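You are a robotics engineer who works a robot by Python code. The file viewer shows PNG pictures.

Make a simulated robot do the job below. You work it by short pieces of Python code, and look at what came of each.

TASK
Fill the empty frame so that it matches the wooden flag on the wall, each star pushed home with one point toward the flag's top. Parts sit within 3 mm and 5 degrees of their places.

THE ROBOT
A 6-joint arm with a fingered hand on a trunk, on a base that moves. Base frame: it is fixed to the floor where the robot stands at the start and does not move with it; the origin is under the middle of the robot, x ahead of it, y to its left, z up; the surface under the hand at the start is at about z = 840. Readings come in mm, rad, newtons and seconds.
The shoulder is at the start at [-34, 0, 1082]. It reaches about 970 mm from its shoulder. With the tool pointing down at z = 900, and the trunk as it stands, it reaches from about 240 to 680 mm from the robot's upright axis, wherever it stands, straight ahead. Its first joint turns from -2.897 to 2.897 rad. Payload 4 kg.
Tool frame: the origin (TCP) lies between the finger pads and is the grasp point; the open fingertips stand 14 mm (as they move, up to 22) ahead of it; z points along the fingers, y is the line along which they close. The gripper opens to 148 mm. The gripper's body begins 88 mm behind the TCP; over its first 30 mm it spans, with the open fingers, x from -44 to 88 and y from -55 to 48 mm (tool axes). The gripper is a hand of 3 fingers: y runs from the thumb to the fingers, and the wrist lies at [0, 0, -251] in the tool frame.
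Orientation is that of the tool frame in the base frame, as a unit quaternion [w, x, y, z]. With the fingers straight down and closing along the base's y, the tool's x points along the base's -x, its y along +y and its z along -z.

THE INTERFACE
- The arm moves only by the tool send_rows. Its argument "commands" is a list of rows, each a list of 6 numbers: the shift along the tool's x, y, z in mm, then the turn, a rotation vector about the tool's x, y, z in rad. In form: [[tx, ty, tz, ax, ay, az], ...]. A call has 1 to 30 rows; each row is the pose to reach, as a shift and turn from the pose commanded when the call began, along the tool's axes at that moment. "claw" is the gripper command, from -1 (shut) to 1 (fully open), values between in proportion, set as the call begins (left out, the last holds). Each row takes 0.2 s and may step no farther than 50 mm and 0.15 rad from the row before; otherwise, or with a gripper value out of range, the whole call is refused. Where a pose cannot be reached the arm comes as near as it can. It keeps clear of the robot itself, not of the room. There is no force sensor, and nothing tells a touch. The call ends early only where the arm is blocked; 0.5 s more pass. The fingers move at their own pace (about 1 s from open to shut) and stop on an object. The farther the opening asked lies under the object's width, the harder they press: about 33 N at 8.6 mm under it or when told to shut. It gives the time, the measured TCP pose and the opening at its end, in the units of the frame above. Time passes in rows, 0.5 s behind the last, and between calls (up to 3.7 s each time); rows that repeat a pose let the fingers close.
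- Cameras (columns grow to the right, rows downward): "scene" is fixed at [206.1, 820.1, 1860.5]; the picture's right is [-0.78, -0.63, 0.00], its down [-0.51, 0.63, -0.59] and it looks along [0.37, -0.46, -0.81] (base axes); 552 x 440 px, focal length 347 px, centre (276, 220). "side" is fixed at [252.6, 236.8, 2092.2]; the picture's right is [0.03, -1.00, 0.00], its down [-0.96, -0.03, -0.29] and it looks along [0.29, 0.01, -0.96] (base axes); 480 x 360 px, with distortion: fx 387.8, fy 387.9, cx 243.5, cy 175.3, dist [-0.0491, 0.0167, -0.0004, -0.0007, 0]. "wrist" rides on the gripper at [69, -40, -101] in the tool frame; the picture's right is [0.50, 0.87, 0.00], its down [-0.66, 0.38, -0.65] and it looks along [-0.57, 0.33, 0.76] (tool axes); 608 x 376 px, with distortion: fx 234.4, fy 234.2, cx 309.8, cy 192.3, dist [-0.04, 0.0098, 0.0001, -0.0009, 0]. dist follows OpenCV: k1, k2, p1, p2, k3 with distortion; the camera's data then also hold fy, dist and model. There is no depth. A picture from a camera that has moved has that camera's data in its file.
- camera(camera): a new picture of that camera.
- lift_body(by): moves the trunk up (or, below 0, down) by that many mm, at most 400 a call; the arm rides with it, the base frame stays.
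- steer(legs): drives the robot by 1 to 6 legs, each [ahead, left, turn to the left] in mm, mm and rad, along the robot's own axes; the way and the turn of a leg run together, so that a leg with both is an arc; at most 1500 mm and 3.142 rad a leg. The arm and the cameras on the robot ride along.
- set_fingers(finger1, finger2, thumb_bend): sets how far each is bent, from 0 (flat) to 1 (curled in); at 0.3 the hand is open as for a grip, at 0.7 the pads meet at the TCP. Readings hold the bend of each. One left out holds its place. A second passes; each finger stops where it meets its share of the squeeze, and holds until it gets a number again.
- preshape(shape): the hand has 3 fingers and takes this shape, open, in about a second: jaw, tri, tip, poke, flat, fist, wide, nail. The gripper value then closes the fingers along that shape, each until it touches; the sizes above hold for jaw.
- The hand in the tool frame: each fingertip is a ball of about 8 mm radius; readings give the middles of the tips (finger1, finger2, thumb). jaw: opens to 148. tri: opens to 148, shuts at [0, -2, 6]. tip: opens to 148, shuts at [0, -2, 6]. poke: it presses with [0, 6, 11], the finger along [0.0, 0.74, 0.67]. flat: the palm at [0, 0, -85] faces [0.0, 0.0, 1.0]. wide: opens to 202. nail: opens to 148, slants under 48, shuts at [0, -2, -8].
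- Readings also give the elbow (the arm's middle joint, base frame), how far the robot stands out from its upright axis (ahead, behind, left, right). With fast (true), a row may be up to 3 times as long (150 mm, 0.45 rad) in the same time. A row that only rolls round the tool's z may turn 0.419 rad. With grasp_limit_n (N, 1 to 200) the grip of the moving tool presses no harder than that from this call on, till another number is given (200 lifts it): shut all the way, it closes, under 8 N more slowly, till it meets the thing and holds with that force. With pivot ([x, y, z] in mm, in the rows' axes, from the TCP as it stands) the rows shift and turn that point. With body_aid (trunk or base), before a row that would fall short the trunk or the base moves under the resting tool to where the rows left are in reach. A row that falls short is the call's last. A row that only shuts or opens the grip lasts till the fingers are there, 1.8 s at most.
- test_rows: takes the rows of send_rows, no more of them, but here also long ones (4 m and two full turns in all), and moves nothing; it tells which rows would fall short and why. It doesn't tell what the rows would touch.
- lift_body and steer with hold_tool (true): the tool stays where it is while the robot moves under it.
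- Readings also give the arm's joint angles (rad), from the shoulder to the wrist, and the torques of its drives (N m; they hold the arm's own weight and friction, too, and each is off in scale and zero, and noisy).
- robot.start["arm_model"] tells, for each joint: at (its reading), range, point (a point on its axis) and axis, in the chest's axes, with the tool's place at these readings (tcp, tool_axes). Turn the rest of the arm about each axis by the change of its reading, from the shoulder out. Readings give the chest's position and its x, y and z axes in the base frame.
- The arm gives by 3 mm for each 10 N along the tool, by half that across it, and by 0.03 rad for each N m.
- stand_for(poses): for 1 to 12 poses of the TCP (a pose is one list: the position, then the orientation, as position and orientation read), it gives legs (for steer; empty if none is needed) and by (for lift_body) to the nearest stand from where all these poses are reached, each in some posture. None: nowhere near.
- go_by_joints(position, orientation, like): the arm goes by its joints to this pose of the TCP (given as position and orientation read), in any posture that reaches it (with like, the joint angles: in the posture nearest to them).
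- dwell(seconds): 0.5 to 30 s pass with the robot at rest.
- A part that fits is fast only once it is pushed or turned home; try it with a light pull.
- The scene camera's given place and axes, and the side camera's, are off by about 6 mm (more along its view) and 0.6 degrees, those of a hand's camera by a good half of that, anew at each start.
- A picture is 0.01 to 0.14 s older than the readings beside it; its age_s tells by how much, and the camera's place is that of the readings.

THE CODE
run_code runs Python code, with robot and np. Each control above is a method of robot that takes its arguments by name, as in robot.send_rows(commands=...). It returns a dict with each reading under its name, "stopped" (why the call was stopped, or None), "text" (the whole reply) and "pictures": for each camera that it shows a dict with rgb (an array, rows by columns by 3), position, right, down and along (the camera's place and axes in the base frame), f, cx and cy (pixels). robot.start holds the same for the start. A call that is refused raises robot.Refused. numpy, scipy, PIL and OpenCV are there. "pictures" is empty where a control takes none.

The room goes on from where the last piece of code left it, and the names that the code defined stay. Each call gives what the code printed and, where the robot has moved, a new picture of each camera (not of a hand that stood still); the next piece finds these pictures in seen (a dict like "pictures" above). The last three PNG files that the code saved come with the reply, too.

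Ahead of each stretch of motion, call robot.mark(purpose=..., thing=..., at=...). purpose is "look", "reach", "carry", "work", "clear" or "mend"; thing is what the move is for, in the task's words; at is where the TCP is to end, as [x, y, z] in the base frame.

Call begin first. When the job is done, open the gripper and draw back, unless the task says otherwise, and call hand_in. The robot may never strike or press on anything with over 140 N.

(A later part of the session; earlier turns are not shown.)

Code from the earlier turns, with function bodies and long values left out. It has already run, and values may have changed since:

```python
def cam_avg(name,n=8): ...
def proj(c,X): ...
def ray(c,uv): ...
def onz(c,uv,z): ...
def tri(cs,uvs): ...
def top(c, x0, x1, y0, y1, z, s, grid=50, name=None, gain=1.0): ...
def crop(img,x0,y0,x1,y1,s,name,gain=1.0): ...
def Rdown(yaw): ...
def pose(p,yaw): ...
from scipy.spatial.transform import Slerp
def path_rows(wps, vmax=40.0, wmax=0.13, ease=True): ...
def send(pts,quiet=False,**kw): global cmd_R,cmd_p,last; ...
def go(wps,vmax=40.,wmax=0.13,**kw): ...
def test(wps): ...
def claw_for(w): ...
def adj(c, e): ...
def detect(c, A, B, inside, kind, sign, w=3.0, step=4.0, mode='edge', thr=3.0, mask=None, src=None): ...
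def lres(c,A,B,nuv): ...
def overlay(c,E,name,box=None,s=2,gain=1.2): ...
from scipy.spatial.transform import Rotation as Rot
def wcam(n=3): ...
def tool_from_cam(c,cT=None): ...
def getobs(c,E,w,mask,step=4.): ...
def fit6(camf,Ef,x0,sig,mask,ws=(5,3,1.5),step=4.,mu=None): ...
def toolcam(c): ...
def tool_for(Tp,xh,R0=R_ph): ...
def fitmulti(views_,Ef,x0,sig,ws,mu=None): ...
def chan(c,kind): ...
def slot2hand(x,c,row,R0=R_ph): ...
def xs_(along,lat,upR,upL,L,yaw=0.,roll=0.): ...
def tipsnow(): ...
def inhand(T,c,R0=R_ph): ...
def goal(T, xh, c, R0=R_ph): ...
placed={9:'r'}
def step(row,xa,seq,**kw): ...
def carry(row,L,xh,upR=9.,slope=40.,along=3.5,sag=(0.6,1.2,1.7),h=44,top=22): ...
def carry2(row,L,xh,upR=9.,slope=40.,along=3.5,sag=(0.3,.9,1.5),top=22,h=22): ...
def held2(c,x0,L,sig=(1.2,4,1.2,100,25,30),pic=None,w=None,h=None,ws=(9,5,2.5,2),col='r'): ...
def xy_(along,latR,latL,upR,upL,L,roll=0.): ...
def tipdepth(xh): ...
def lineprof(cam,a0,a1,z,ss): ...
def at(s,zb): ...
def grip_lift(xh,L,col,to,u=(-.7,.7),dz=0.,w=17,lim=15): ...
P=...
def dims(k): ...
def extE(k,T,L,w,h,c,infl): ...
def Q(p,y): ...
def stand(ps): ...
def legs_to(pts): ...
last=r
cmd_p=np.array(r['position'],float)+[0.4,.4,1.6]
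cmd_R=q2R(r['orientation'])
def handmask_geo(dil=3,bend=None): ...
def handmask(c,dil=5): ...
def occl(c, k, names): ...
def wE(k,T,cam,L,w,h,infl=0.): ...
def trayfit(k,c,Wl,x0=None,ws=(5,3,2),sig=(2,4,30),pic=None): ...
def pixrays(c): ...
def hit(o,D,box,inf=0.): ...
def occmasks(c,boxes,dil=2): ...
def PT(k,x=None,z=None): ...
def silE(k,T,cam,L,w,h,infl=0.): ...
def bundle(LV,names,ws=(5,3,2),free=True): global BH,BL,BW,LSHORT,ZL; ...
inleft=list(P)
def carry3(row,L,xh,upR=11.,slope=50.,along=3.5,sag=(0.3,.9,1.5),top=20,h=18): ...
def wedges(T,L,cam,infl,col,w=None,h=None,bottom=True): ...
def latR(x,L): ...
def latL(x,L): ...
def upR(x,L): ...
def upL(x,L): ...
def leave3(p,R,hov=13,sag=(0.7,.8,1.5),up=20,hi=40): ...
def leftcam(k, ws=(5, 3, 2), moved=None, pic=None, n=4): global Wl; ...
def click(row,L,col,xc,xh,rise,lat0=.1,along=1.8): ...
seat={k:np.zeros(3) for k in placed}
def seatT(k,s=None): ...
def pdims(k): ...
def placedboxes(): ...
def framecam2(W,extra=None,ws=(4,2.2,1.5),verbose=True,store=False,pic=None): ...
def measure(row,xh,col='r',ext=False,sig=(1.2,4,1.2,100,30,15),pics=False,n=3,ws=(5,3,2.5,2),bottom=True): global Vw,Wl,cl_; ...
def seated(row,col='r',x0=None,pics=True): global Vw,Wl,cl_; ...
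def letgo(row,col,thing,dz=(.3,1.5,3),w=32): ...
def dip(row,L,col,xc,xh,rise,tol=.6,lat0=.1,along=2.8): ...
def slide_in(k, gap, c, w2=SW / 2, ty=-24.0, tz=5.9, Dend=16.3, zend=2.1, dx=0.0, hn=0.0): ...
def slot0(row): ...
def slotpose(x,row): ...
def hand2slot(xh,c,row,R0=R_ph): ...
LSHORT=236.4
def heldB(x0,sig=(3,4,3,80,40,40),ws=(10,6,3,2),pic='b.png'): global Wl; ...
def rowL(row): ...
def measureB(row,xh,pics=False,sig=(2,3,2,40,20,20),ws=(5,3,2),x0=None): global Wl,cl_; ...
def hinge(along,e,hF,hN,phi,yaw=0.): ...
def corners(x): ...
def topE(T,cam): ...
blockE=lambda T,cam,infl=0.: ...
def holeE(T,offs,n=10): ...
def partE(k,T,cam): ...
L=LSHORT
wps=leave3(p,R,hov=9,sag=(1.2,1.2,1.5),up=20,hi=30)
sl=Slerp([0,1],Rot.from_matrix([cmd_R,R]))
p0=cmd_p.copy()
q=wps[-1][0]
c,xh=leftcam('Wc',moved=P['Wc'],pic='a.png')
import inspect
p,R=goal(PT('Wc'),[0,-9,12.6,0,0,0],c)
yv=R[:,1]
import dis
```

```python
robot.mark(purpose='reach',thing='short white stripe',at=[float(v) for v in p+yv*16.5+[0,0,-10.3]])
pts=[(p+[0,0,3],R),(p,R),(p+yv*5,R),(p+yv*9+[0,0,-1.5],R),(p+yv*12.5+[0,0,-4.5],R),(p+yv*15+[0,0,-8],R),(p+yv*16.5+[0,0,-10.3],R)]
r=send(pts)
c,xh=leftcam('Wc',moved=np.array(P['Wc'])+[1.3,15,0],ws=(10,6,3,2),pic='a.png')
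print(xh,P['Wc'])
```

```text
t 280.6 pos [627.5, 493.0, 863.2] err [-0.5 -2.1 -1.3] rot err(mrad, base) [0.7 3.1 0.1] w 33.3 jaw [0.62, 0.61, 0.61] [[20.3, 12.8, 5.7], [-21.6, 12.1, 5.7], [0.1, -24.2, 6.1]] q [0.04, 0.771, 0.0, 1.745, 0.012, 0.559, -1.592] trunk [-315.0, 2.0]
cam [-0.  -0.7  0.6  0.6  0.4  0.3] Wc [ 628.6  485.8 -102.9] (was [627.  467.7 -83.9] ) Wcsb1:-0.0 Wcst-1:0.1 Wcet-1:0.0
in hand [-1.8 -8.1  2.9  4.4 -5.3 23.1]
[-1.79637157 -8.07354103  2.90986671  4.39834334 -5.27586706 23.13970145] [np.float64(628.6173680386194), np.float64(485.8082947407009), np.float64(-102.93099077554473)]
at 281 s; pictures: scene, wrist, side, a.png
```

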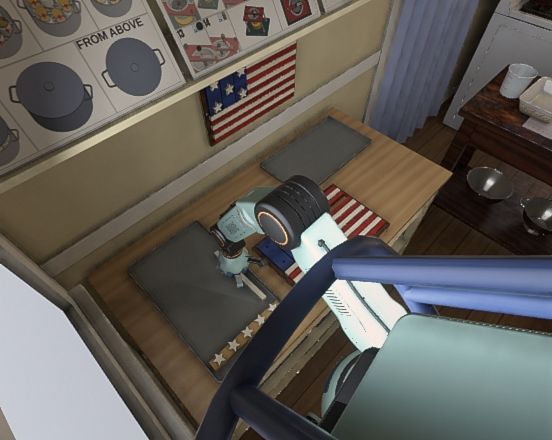

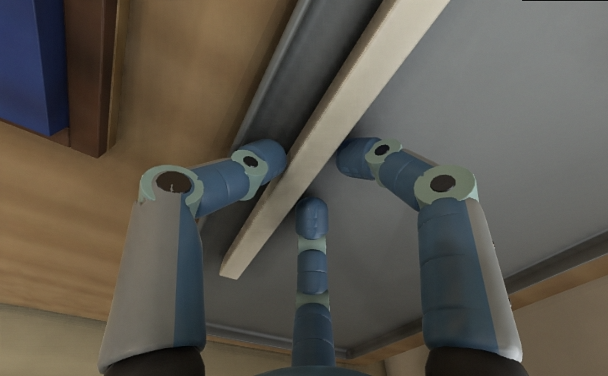

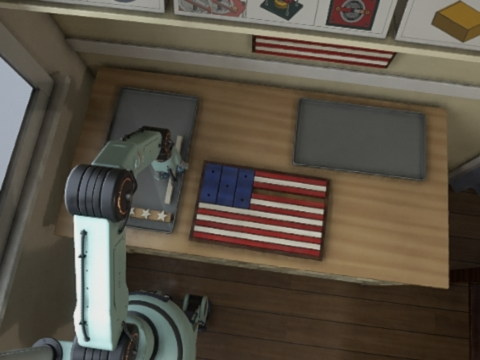

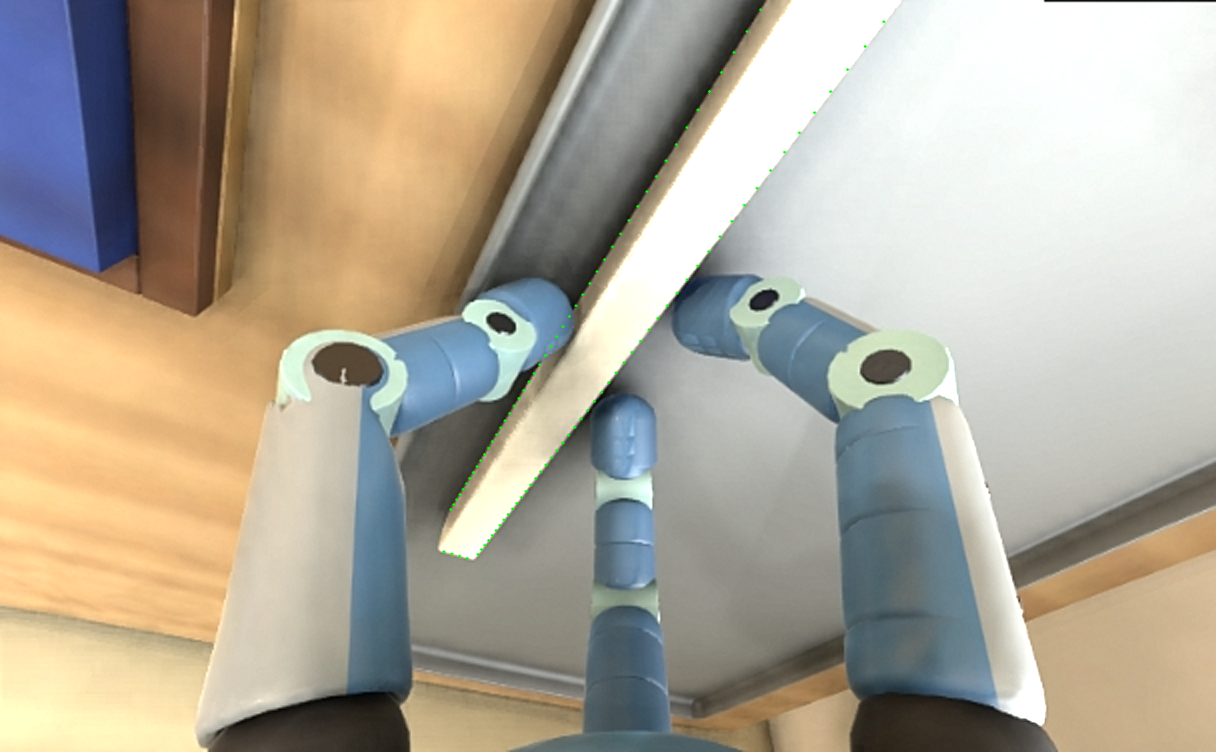

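```python
def brief(f):
    out=[]
    for i in dis.get_instructions(f):
        if i.opname in('RESUME','PUSH_NULL','PRECALL','CACHE','COPY_FREE_VARS','MAKE_CELL'): continue
        s=i.argrepr if i.argrepr else i.opname.lower()
        if i.opname.startswith('STORE'): s='=>'+s+';'
        elif i.opname.startswith('CALL'): s='call%s'%(i.arg if i.arg is not None else '')
        elif i.opname.startswith('BUILD'): s=i.opname[6:].lower()+str(i.arg)
        out.append(s)
    print(f.__name__,':',' '.join(out))
brief(grip_lift); brief(carry3); brief(letgo); brief(dip)
```

```text
grip_lift : send + NULL cmd_p 0 0 dz list3 + cmd_R tuple2 list1 dz to_bool to L1 3 to L2 1 * claw_for + NULL w call1 lim ('claw', 'grasp_limit_n') call3 =>r; robot mark + NULL|self 'carry' to 0 binary_subscr to 1 binary_subscr get_iter v swap list0 swap get_iter to L4 =>v; float + NULL v call1 list_append to L3 end_for pop_top swap =>v; ('purpose', 'thing', 'at') call3 pop_top go + NULL cmd_p list0 (0, 0, 14) list_extend + cmd_R 7 tuple3 cmd_p 5 u 0 binary_subscr * 5 u 1 binary_subscr * 28 list3 + cmd_R 16 tuple3 list2 call1 =>r; np array + NULL|self xh float call2 =>x0; -5.5 x0 1 =>store_subscr; x0 2 copy copy binary_subscr 1.2 -= swap swap =>store_subscr; x0 3 copy copy binary_subscr 70 -= swap swap =>store_subscr; 0 x0 5 =>store_subscr; held2 + NULL wcam + NULL 3 call1 x0, L col 'b.png' (12, 7, 4, 2.5, 2) ('col', 'pic', 'ws') call6 return_value swap pop_top swap =>v; reraise
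carry3 : xs_ + NULL along 0 upR, upR slope, L * 1000.0 / + L call5 =>x; tool_for + NULL slotpose + NULL x, row call2 xh call2 unpack_sequence =>p, R; p np array + NULL|self sag call1 + =>p; cmd_p copy + NULL|self call0 =>p0, p; p0 - =>u; 0 u 2 =>store_subscr; u np linalg norm + NULL|self u call1 /= =>u; Slerp + NULL 0 1 list2 Rot from_matrix + NULL|self cmd_R R list2 call1 call2 =>sl; sl tuple1 <code object <lambda> at 0x7f54f89fae30, file "code123", line 4> make_function closure =>Rt; p0, u 16 * + 0 0 h 0.6 * list3 + Rt 0.02 call1 22 tuple3 p0, u 48 * + 0 0 h list3 + Rt 0.08 call1 36 tuple3 p, u 38 * - 0 0 top list3 + Rt 0.95 call1 40 tuple3 p, u 5 * - list0 (0, 0, 7) list_extend + R 38 tuple3 p, R 9 tuple3 list5 return_value
letgo : robot mark + NULL|self 'clear' thing cmd_p 0 0 dz -1 binary_subscr list3 + get_iter v swap list0 swap get_iter to L2 =>v; float + NULL v call1 list_append to L1 end_for pop_top swap =>v; ('purpose', 'thing', 'at') call3 pop_top cmd_p copy + NULL|self call0 =>p0; send + NULL dz get_iter z swap list0 swap get_iter to L4 =>z, p0; 0 0 z list3 + cmd_R tuple2 list_append to L3 end_for pop_top swap =>z; claw_for + NULL w call1 ('claw',) call2 =>r; seated + NULL row, col ('col',) call2 return_value swap pop_top swap =>v; reraise swap pop_top swap =>z; reraise
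dip : slot2hand + NULL xc cl_ row call3 =>xh; upR + NULL xc, L call2 =>u0; u0 16 bool(>) to L1 xy_ + NULL along, lat0 lat0, u0 1.8 - u0 1.8 - rise + L, xc 3 binary_subscr 2 / call7 list1 to L2 list0 =>seq; min + NULL u0 19 call2 5 + 2 / =>um; step + NULL row, xc seq xy_ + NULL along, lat0 lat0, um um, rise + L, xc 3 binary_subscr 4 / call7 xy_ + NULL along, lat0 lat0 5.2 5.2 rise + L call6 list2 + call3 =>r; measure + NULL row, xh col ('col',) call3 =>xc; slot2hand + NULL xc cl_ row call3 =>xh; latR + NULL xc, L call2 lat0 - =>e; abs + NULL e call1 tol bool(>) to L3 xy_ + NULL along, lat0 lat0 4.6 4.6 rise + L call6 list1 to L4 list0 =>seq; step + NULL row, xc seq xy_ + NULL along 0.3 - lat0, lat0 2.8 2.8 rise + L call6 xy_ + NULL along 0.6 - lat0, lat0 0.9 0.9 rise + L call6 list2 + call3 =>r; measure + NULL row, xh col ('col',) call3 =>xc, xc; slot2hand + NULL xc cl_ row call3 tuple2 return_value
at 281 s; pictures: none, as the robot has not moved
```

```python
pto=slotpose(xs_(2,0,21.5,46,L),4)[:3,3] if isinstance(slotpose(xs_(2,0,21.5,46,L),4),np.ndarray) else slotpose(xs_(2,0,21.5,46,L),4)[0]
print(pto)
u=(pto-cmd_p)[:2]; u/=np.linalg.norm(u)
xh,ok=grip_lift(xh,LSHORT,'w',('short white stripe',pto),u,-0.5)
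print(xh,ok)
```

```text
[549.11763807 103.41875007 900.22473728]
t 282.0 pos [627.4, 493.0, 863.2] err [-0.6 -2.1 -0.8] rot err(mrad, base) [0.7 3.1 0.1] w 22.1 jaw [0.71, 0.71, 0.63] [[5.6, 7.8, 2.3], [-5.5, 7.7, 1.9], [0.2, -19.3, 4.7]] q [0.04, 0.771, 0.0, 1.745, 0.012, 0.559, -1.593] trunk [-315.0, 2.0]
t 283.0 pos [625.1, 489.6, 892.6] err [-1.9 -0.5  0.6] rot err(mrad, base) [-1.4  1.2  0.1] w 22.1 jaw [0.71, 0.71, 0.63] [[5.6, 7.8, 2.3], [-5.5, 7.7, 1.9], [0.2, -19.3, 4.7]] q [0.051, 0.712, 0.0, 1.756, 0.014, 0.606, -1.602] trunk [-315.0, 2.0]
in hand [ -1.8  -5.7   1.9 -51.2 -10.9   2.4  -0. ] sb1:65/-0.02/0.07 sc1:74/0.00/0.25 st-1:62/0.01/0.04 et-1:3/-0.05/0.07
[ -1.83654961  -5.724758     1.88825629 -51.24569157 -10.92170438   2.432301  ] True
at 283 s; pictures: scene, wrist, side, b.png
```

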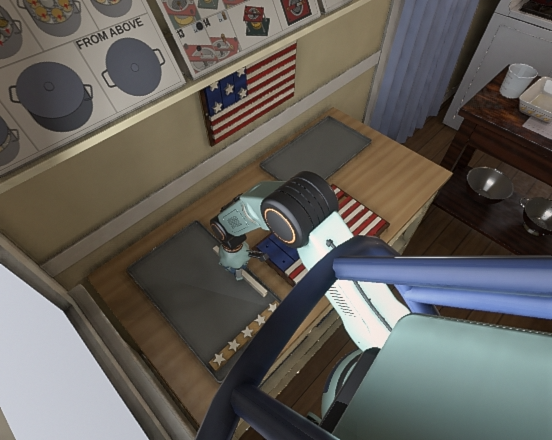

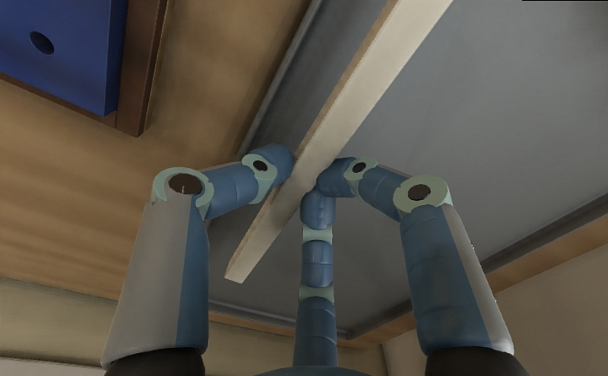

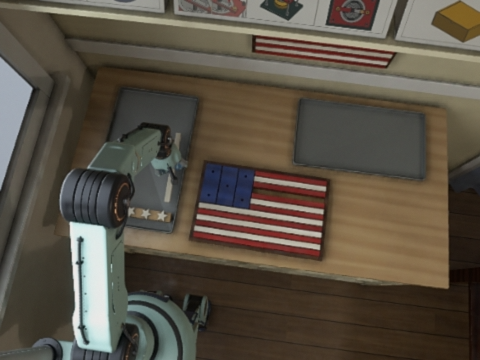

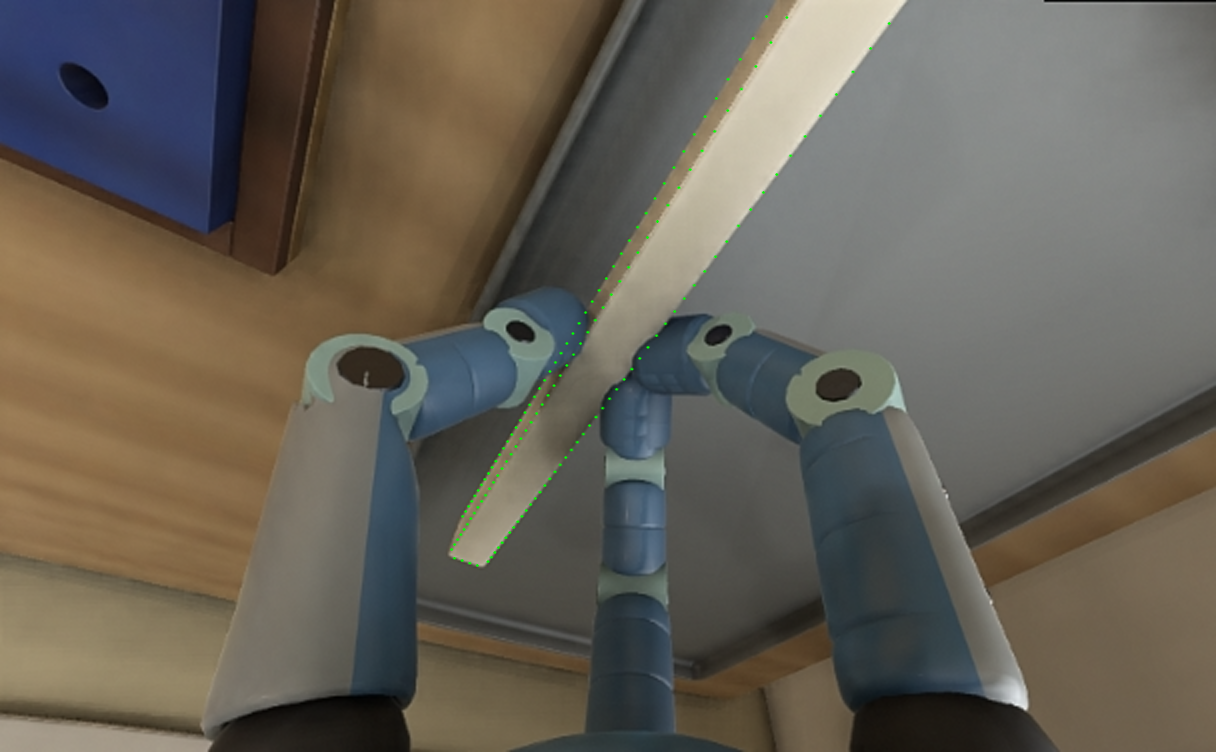

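```python
inleft.remove('Wc')
r=go(carry3(4,L,xh,upR=21.5,slope=105,top=16,sag=(1,1.2,1),along=2,h=30))
xc=measure(4,xh,col='w',pics=True)
```

```text
t 286.5 pos [553.1, 105.2, 904.7] err [-3.  -0.3  1.5] rot err(mrad, base) [ 0.   1.7 -4.6] w 22.1 jaw [0.71, 0.71, 0.63] [[5.6, 7.8, 2.3], [-5.8, 7.6, 2.2], [0.2, -19.3, 4.7]] q [0.75, 1.002, 0.0, 1.127, 0.122, 1.075, -0.744] trunk [-315.0, 2.0]
frame cam [ 0.98 -0.3   0.3  -0.69  0.27 -1.12] [0.31 0.22 0.16 1.07 1.12 0.68] 42 331 mad 0.07
wrist: right end: lat 0.64 up 22.79 | left end: lat -0.58 up 48.22 | along 1.22 roll -30 | hand [ -1.7  -6.1   1.5 -80.4  -6.8   1.7]
     sb1:66/-0.01/0.09 sc1:74/-0.08/0.23 st-1:68/0.05/0.11 et-1:3/-0.00/0.08
at 286 s; pictures: scene, wrist, side, a.png
```

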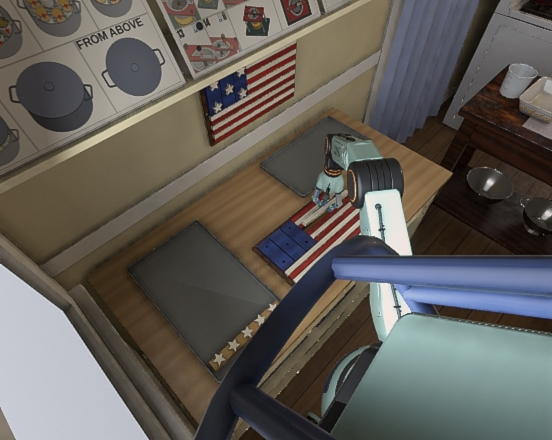

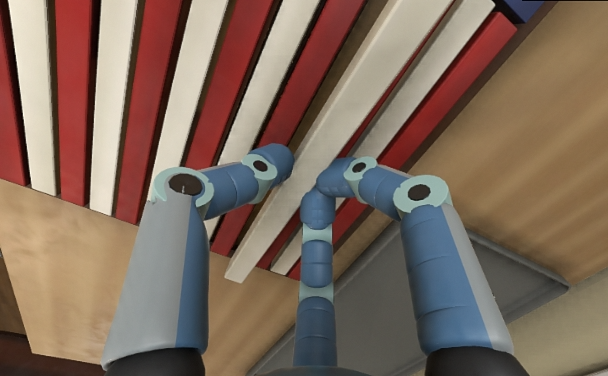

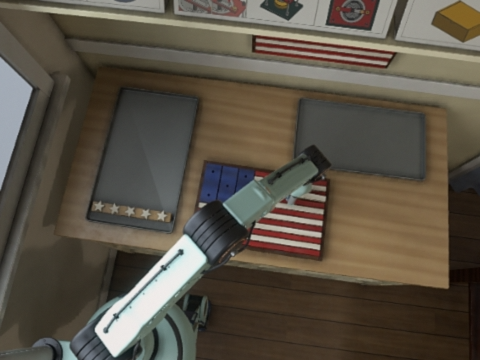

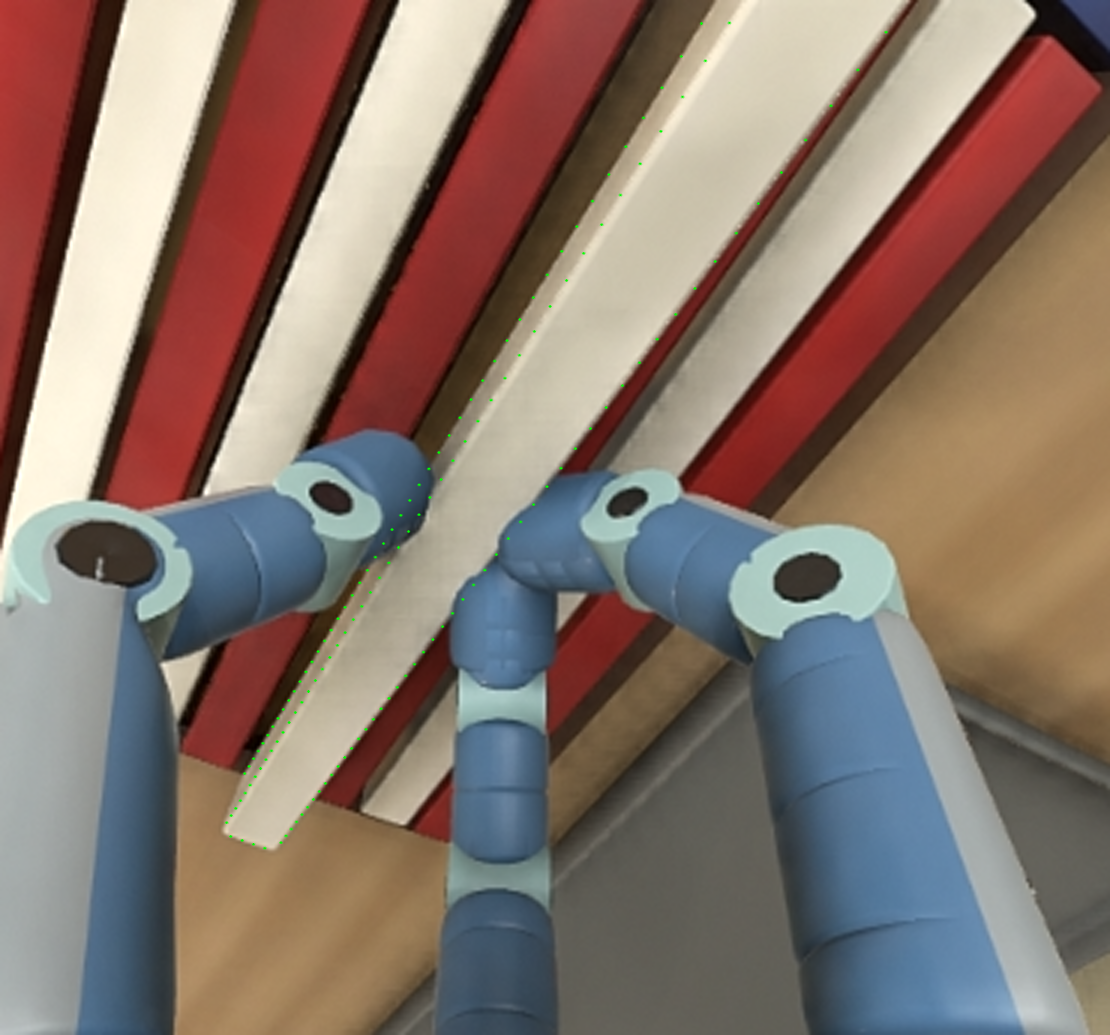

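```python
xh=slot2hand(xc,cl_,4)
xc,xh=dip(4,L,'w',xc,xh,28,along=1.3)
```

```text
t 287.3 pos [554.5, 104.4, 886.6] err [-1.5 -1.3 -0.1] rot err(mrad, base) [-1.5 -5.  -0.7] w 22.1 jaw [0.71, 0.71, 0.63] [[5.6, 7.8, 2.3], [-5.8, 7.6, 2.2], [0.2, -19.3, 4.7]] q [0.745, 1.052, 0.0, 1.075, 0.112, 1.101, -0.74] trunk [-315.0, 2.0]
frame cam [ 0.39  0.6   0.79 -0.58 -0.41 -0.02] [0.22 0.21 0.14 0.99 0.84 0.62] 49 389 mad 0.07
wrist: right end: lat -1.52 up 5.32 | left end: lat -0.94 up 33.23 | along 1.71 roll -3 | hand [ -1.5  -6.2   1.4 -79.   -7.3   1.8]
     sb1:65/-0.01/0.09 sc1:73/-0.05/0.23 st-1:69/0.04/0.08 et-1:3/0.02/0.07
t 288.3 pos [553.7, 103.1, 881.7] err [-0.9 -1.7 -0.6] rot err(mrad, base) [-2.  -2.6  2. ] w 22.1 jaw [0.71, 0.71, 0.63] [[5.6, 7.8, 2.3], [-5.8, 7.6, 2.2], [0.2, -19.3, 4.7]] q [0.745, 1.065, 0.0, 1.066, 0.106, 1.103, -0.738] trunk [-315.0, 2.0]
frame cam [-0.53  0.09  0.08 -1.11 -0.98 -0.07] [0.28 0.2  0.15 0.97 1.08 0.64] 49 379 mad 0.07
wrist: right end: lat 0.16 up 0.23 | left end: lat 0.58 up 28.10 | along 0.40 roll 4 | hand [ -1.3  -6.2   1.2 -78.9  -7.2   1.7]
     sb1:64/-0.00/0.08 sc1:73/-0.04/0.22 st-1:69/0.03/0.08 et-1:4/0.01/0.08
at 288 s; pictures: scene, wrist, side
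```

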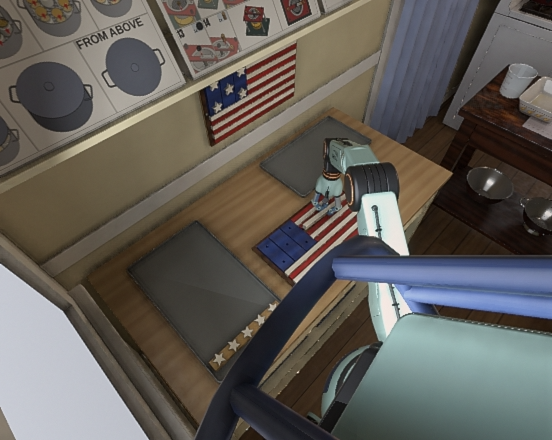

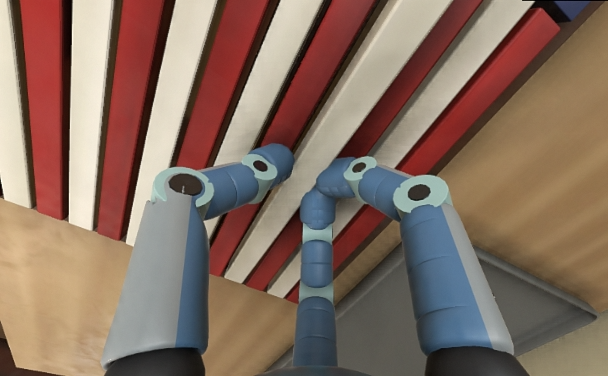

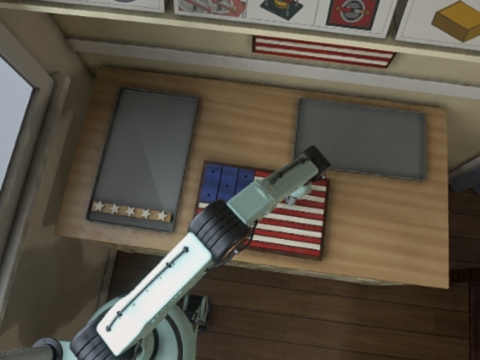

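```python
r=step(4,xc,[xy_(-1.0,.1,.1,.8,28.8,L),xy_(-2.9,.1,0,.8,28.8,L)])
xc=measure(4,xh,col='w'); xh=slot2hand(xc,cl_,4)
```

```text
t 288.9 pos [552.3, 100.8, 881.7] err [-2.2 -0.7 -1.3] rot err(mrad, base) [-0.5  3.1  4.5] w 22.1 jaw [0.71, 0.71, 0.63] [[6.0, 6.3, 2.4], [-6.5, 8.4, 1.7], [0.2, -19.3, 4.7]] q [0.75, 1.07, 0.0, 1.056, 0.106, 1.11, -0.742] trunk [-315.0, 2.0]
frame cam [ 0.57  1.3   1.39 -0.94 -0.46 -0.05] [0.29 0.2  0.15 0.97 1.12 0.67] 50 347 mad 0.07
wrist: right end: lat 0.23 up 0.86 | left end: lat 2.10 up 27.80 | along -2.04 roll 3 | hand [ -1.1  -6.2   1.2 -79.9 -12.1  -4.3]
     sb1:65/-0.01/0.10 sc1:73/-0.03/0.23 st-1:69/0.02/0.06 et-1:4/-0.00/0.05
at 289 s; pictures: scene, wrist, side
```

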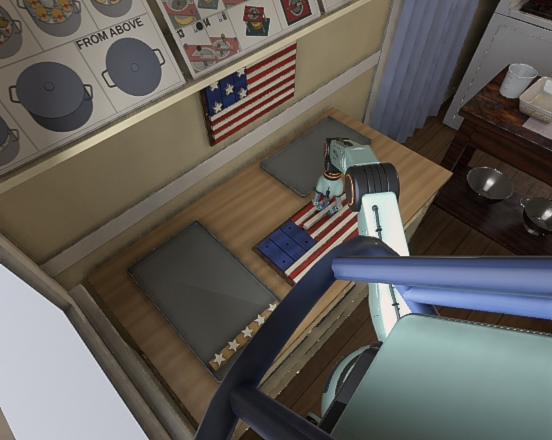

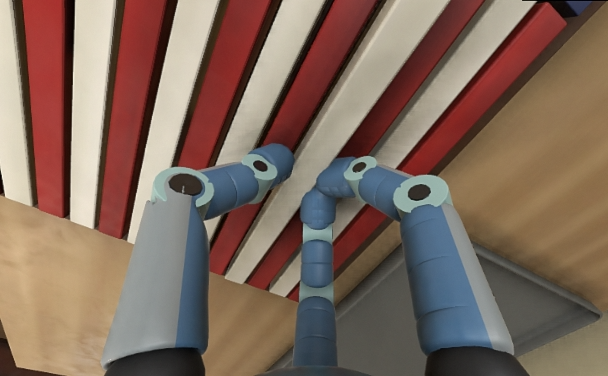

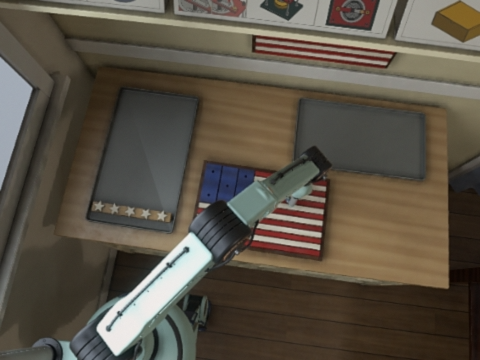

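```python
r=step(4,xc,[xy_(-2.1,.1,.1,.7,27.6,L)])
xc=measure(4,xh,col='w'); xh=slot2hand(xc,cl_,4)
```

```text
t 289.5 pos [553.4, 100.8, 882.0] err [-2.2 -0.4 -0.8] rot err(mrad, base) [ 1.   5.  -0.3] w 22.0 jaw [0.71, 0.71, 0.63] [[6.0, 6.3, 2.4], [-5.6, 7.0, 2.0], [0.2, -19.3, 4.7]] q [0.75, 1.072, 0.0, 1.051, 0.108, 1.114, -0.733] trunk [-315.0, 2.0]
frame cam [-0.61 -0.37  0.04 -0.08 -2.33 -0.89] [0.19 0.2  0.14 0.93 0.75 0.6 ] 56 392 mad 0.08
wrist: right end: lat 0.28 up 0.90 | left end: lat -0.22 up 29.46 | along -2.08 roll 4 | hand [ -0.9  -6.2   1.2 -78.8  -5.7  -3.7]
     sb1:64/-0.00/0.07 sc1:74/-0.05/0.21 st-1:67/0.03/0.07 et-1:4/-0.00/0.03
at 289 s; pictures: scene, wrist, side
```

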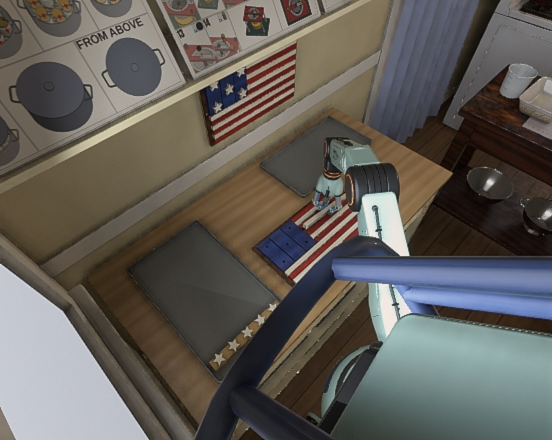

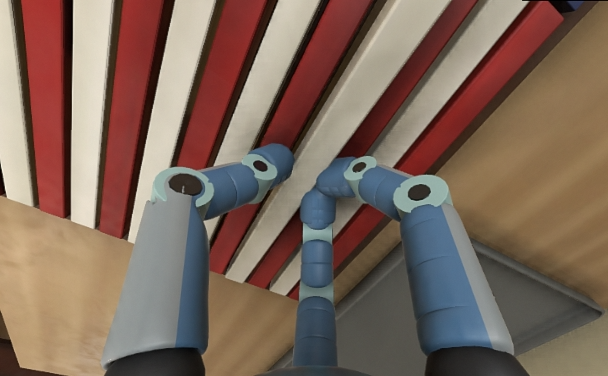

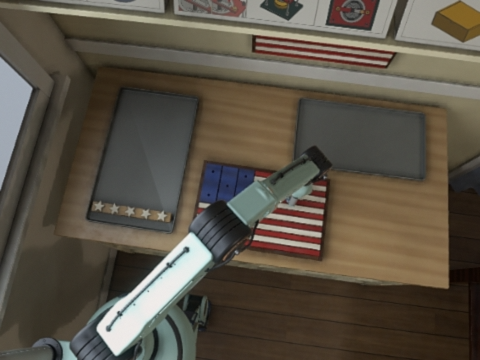

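```python
res=letgo(4,'w','short white stripe',dz=(.3,2,4))
print(res)
```

```text
t 291.2 pos [553.0, 100.1, 886.7] err [-2.6 -1.1 -0.1] rot err(mrad, base) [-0.6  3.6  1.1] w 32.9 jaw [0.63, 0.61, 0.61] [[19.5, 12.2, 5.3], [-21.5, 12.5, 5.9], [0.1, -23.6, 5.8]] q [0.75, 1.063, 0.0, 1.052, 0.106, 1.119, -0.733] trunk [-315.0, 2.0]
frame cam [-0.52 -0.09  0.58 -0.39 -0.88 -0.75] [0.28 0.21 0.15 1.04 1.06 0.67] 48 357 mad 0.07
seated?  right end: lat -0.09 up -0.38 | left end: lat -0.21 up -0.99 | along -0.06 roll 6
     sc1:71/0.10/0.10 st-1:79/-0.01/0.05 et-1:3/-0.03/0.13
[-0.06063624 -0.1467292  -0.68392678  5.62538474  2.5942204  -0.49538892]
at 291 s; pictures: scene, wrist, side, a.png
```

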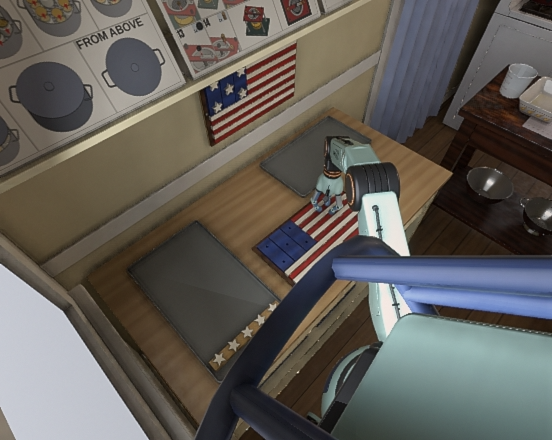

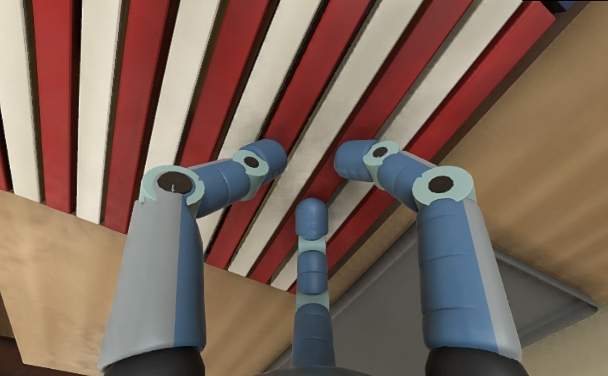

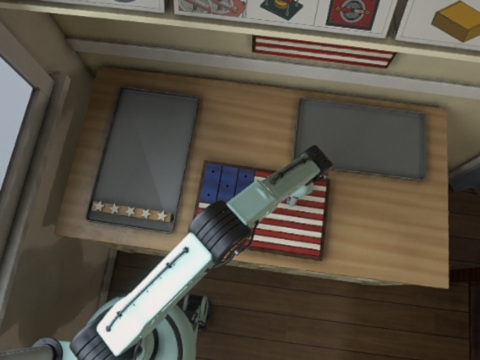

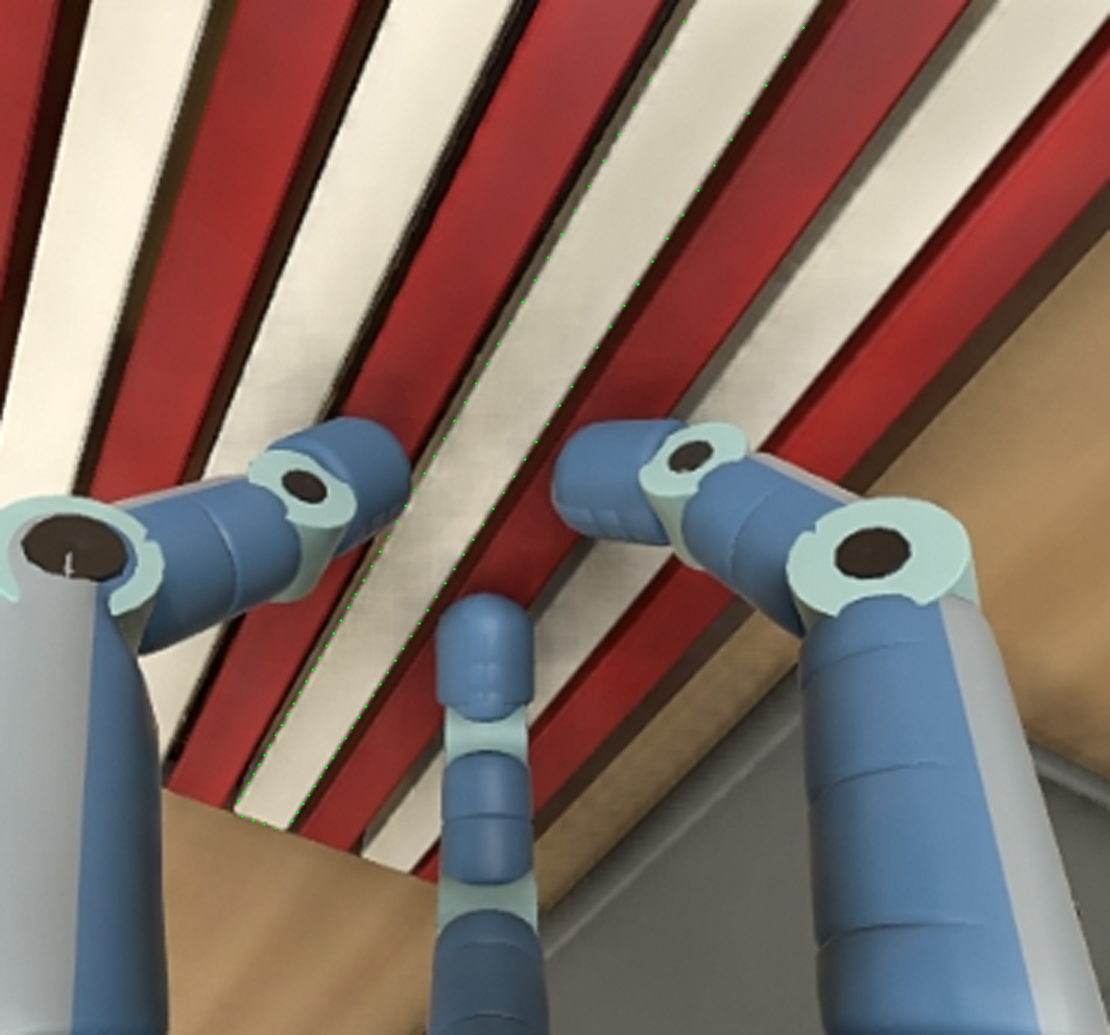

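```python
placed[4]='w'; seat[4]=np.zeros(3)
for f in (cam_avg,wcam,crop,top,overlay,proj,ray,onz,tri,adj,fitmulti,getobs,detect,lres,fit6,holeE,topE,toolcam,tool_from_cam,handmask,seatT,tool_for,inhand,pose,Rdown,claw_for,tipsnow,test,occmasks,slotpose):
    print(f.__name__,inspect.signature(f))
brief(cam_avg); brief(wcam); brief(adj); brief(fitmulti); brief(getobs); brief(detect); brief(lres); brief(holeE); brief(handmask); brief(toolcam); brief(tool_from_cam); brief(framecam2)
```

```text
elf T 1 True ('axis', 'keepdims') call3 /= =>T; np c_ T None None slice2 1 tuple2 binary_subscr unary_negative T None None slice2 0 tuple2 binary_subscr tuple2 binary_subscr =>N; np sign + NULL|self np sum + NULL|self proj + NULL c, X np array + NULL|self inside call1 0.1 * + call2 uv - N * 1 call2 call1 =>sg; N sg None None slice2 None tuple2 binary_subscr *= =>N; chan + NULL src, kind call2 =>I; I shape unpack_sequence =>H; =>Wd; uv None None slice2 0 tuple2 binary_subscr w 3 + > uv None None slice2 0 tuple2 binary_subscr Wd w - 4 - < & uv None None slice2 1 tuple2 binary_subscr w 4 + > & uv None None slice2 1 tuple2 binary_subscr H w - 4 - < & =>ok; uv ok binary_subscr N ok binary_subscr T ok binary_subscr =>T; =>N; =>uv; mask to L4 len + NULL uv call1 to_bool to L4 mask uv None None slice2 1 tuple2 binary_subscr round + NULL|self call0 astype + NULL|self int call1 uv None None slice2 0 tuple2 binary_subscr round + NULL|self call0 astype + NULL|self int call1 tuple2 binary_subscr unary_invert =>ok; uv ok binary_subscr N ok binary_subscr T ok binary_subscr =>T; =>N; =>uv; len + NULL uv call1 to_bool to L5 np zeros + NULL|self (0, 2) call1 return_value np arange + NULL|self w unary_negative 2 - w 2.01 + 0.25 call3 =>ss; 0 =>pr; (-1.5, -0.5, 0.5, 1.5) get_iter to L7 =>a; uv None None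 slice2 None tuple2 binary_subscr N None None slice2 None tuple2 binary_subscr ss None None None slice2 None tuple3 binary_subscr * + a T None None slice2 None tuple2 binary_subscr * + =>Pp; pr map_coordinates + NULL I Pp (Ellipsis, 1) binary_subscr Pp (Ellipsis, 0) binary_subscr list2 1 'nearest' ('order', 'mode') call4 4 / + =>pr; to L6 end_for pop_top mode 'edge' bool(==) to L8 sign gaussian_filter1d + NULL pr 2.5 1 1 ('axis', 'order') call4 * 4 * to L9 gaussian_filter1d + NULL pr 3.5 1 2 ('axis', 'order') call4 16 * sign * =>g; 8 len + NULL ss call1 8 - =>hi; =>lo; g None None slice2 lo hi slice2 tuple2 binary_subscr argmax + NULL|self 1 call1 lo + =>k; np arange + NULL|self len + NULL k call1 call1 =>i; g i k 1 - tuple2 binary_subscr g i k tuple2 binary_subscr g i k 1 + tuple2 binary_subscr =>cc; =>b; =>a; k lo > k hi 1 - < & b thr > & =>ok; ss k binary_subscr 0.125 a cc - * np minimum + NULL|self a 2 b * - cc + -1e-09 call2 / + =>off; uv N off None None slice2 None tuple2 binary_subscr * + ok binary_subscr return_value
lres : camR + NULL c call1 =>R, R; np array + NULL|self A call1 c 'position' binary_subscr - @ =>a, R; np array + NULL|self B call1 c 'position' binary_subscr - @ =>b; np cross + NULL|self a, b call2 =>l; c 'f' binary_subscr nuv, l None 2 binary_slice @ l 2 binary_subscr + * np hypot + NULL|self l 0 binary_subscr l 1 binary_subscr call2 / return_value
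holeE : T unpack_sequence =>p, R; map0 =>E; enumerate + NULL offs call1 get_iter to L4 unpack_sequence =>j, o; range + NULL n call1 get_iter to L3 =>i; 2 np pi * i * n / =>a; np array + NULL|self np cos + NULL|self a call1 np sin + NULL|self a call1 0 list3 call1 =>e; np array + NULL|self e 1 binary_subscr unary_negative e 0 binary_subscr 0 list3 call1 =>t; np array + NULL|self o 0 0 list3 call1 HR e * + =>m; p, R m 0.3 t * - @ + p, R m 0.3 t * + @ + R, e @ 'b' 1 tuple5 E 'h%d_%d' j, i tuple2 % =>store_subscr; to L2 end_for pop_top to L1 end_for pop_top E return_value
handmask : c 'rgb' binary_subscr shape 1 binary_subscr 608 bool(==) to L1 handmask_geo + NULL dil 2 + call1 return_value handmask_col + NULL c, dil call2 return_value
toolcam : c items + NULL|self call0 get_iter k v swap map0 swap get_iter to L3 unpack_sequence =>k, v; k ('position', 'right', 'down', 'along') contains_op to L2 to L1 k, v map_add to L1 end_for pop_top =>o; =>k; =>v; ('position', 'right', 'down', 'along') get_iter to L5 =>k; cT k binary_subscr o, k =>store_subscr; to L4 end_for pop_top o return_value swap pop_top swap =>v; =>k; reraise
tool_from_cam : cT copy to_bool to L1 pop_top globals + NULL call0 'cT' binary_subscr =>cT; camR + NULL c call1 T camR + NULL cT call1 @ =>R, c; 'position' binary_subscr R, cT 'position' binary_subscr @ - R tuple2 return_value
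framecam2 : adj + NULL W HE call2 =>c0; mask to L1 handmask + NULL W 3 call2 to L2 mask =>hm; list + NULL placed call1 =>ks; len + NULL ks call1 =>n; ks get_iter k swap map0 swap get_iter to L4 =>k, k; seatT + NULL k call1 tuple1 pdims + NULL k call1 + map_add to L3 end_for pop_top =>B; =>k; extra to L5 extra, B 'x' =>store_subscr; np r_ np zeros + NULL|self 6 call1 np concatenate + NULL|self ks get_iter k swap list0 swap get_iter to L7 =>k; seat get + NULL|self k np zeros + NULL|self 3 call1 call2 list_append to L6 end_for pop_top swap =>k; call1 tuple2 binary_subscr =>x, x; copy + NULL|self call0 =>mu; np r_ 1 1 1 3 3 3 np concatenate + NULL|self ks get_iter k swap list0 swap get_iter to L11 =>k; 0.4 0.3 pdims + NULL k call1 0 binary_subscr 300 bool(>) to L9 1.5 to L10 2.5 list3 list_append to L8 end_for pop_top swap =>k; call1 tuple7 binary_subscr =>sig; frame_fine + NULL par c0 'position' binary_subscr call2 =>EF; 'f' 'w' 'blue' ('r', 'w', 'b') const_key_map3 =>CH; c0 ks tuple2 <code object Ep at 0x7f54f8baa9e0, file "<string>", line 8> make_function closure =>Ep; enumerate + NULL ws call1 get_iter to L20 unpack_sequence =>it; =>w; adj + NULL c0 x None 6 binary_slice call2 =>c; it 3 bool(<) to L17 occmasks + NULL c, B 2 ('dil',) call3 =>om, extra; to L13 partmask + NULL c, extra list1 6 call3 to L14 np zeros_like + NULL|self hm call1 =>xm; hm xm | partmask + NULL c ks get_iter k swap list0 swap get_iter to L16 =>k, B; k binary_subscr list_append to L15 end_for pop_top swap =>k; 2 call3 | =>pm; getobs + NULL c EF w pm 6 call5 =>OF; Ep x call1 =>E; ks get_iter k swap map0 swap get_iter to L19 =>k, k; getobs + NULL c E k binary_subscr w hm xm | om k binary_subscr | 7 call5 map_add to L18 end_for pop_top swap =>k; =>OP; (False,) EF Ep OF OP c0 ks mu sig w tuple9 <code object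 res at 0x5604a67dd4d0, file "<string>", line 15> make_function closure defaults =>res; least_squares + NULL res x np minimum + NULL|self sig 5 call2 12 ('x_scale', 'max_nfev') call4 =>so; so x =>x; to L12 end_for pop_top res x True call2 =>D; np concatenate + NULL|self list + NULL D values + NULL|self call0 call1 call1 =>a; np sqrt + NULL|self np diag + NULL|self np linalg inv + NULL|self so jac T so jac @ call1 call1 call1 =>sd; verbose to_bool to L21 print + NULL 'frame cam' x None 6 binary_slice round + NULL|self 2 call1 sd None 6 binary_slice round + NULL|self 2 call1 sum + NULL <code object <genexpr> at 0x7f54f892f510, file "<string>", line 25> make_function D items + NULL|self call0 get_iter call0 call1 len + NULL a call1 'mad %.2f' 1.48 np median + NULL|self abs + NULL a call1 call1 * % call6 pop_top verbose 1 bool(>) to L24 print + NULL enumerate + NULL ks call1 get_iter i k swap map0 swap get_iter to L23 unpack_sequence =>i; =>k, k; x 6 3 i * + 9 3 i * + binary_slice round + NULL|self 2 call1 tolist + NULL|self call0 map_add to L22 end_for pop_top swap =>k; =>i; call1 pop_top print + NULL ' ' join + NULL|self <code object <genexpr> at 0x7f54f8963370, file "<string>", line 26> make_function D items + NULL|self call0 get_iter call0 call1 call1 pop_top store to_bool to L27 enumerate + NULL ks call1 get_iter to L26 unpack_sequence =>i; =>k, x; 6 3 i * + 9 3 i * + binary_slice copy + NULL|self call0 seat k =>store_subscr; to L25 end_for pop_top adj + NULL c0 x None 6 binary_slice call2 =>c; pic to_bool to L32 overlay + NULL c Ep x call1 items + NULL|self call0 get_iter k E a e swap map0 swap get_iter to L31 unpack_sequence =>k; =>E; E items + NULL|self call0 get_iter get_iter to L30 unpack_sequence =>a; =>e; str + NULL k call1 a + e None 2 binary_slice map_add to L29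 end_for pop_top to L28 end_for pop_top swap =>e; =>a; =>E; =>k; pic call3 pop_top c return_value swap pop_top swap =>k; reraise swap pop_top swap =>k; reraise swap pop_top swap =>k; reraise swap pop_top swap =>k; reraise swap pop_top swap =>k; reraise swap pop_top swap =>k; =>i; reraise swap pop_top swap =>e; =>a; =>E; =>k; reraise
at 291 s; pictures: none, as the robot has not moved
```

```python
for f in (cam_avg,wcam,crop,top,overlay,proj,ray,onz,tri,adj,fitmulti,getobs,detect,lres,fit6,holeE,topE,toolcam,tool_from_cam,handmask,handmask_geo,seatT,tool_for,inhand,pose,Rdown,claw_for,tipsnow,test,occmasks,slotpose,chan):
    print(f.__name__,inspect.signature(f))
brief(wcam); brief(claw_for); brief(handmask_geo); brief(tipsnow)
SCN=cam_avg('scene',8); SID=cam_avg('side',8)
crop(SCN['rgb'],195,35,305,155,9,'a.png',1.3)
crop(SID['rgb'],80,190,180,235,12,'b.png',1.5)
crop(SCN['rgb'],200,290,290,380,11,'c.png',1.5)
```

```text
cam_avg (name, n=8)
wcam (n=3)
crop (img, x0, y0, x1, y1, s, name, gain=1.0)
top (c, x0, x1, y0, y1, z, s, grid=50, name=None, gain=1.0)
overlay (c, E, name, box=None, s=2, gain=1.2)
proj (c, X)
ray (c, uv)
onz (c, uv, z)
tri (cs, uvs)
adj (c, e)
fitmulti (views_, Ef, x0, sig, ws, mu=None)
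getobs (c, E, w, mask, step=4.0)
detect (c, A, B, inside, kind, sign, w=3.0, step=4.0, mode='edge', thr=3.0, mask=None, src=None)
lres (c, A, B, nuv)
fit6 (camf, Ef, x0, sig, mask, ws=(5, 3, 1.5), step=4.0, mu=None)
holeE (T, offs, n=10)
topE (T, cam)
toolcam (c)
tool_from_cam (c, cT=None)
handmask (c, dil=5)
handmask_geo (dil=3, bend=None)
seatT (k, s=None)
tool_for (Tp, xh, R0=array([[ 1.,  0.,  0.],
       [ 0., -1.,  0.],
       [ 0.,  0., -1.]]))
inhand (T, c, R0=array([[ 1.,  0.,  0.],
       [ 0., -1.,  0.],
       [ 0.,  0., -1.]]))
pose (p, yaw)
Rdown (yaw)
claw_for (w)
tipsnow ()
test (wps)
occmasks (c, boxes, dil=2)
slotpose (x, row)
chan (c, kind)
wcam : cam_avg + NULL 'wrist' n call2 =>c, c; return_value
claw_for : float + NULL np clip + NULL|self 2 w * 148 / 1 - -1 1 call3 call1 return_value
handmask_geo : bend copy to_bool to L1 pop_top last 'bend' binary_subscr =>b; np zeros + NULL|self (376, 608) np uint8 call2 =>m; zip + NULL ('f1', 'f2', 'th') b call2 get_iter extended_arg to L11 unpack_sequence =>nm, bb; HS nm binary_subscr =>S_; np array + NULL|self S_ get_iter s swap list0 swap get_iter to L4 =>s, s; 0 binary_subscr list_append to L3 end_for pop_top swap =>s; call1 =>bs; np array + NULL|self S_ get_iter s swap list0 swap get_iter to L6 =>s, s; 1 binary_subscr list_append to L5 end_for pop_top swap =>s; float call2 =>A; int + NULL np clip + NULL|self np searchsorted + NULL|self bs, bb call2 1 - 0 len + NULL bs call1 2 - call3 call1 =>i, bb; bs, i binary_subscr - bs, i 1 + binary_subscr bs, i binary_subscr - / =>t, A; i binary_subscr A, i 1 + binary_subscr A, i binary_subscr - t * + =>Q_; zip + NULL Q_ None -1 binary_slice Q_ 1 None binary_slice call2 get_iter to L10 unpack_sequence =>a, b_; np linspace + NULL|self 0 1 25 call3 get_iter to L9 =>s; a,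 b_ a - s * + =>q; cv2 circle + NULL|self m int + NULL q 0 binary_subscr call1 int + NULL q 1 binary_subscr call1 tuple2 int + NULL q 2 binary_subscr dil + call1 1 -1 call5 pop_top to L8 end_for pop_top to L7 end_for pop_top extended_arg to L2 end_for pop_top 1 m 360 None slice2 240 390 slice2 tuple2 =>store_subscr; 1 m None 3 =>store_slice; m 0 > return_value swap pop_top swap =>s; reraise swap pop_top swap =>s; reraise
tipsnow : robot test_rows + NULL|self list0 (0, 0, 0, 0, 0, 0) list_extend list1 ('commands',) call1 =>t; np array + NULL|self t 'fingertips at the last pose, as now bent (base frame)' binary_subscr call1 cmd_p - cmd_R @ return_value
at 291 s; pictures: a.png, b.png, c.png
```

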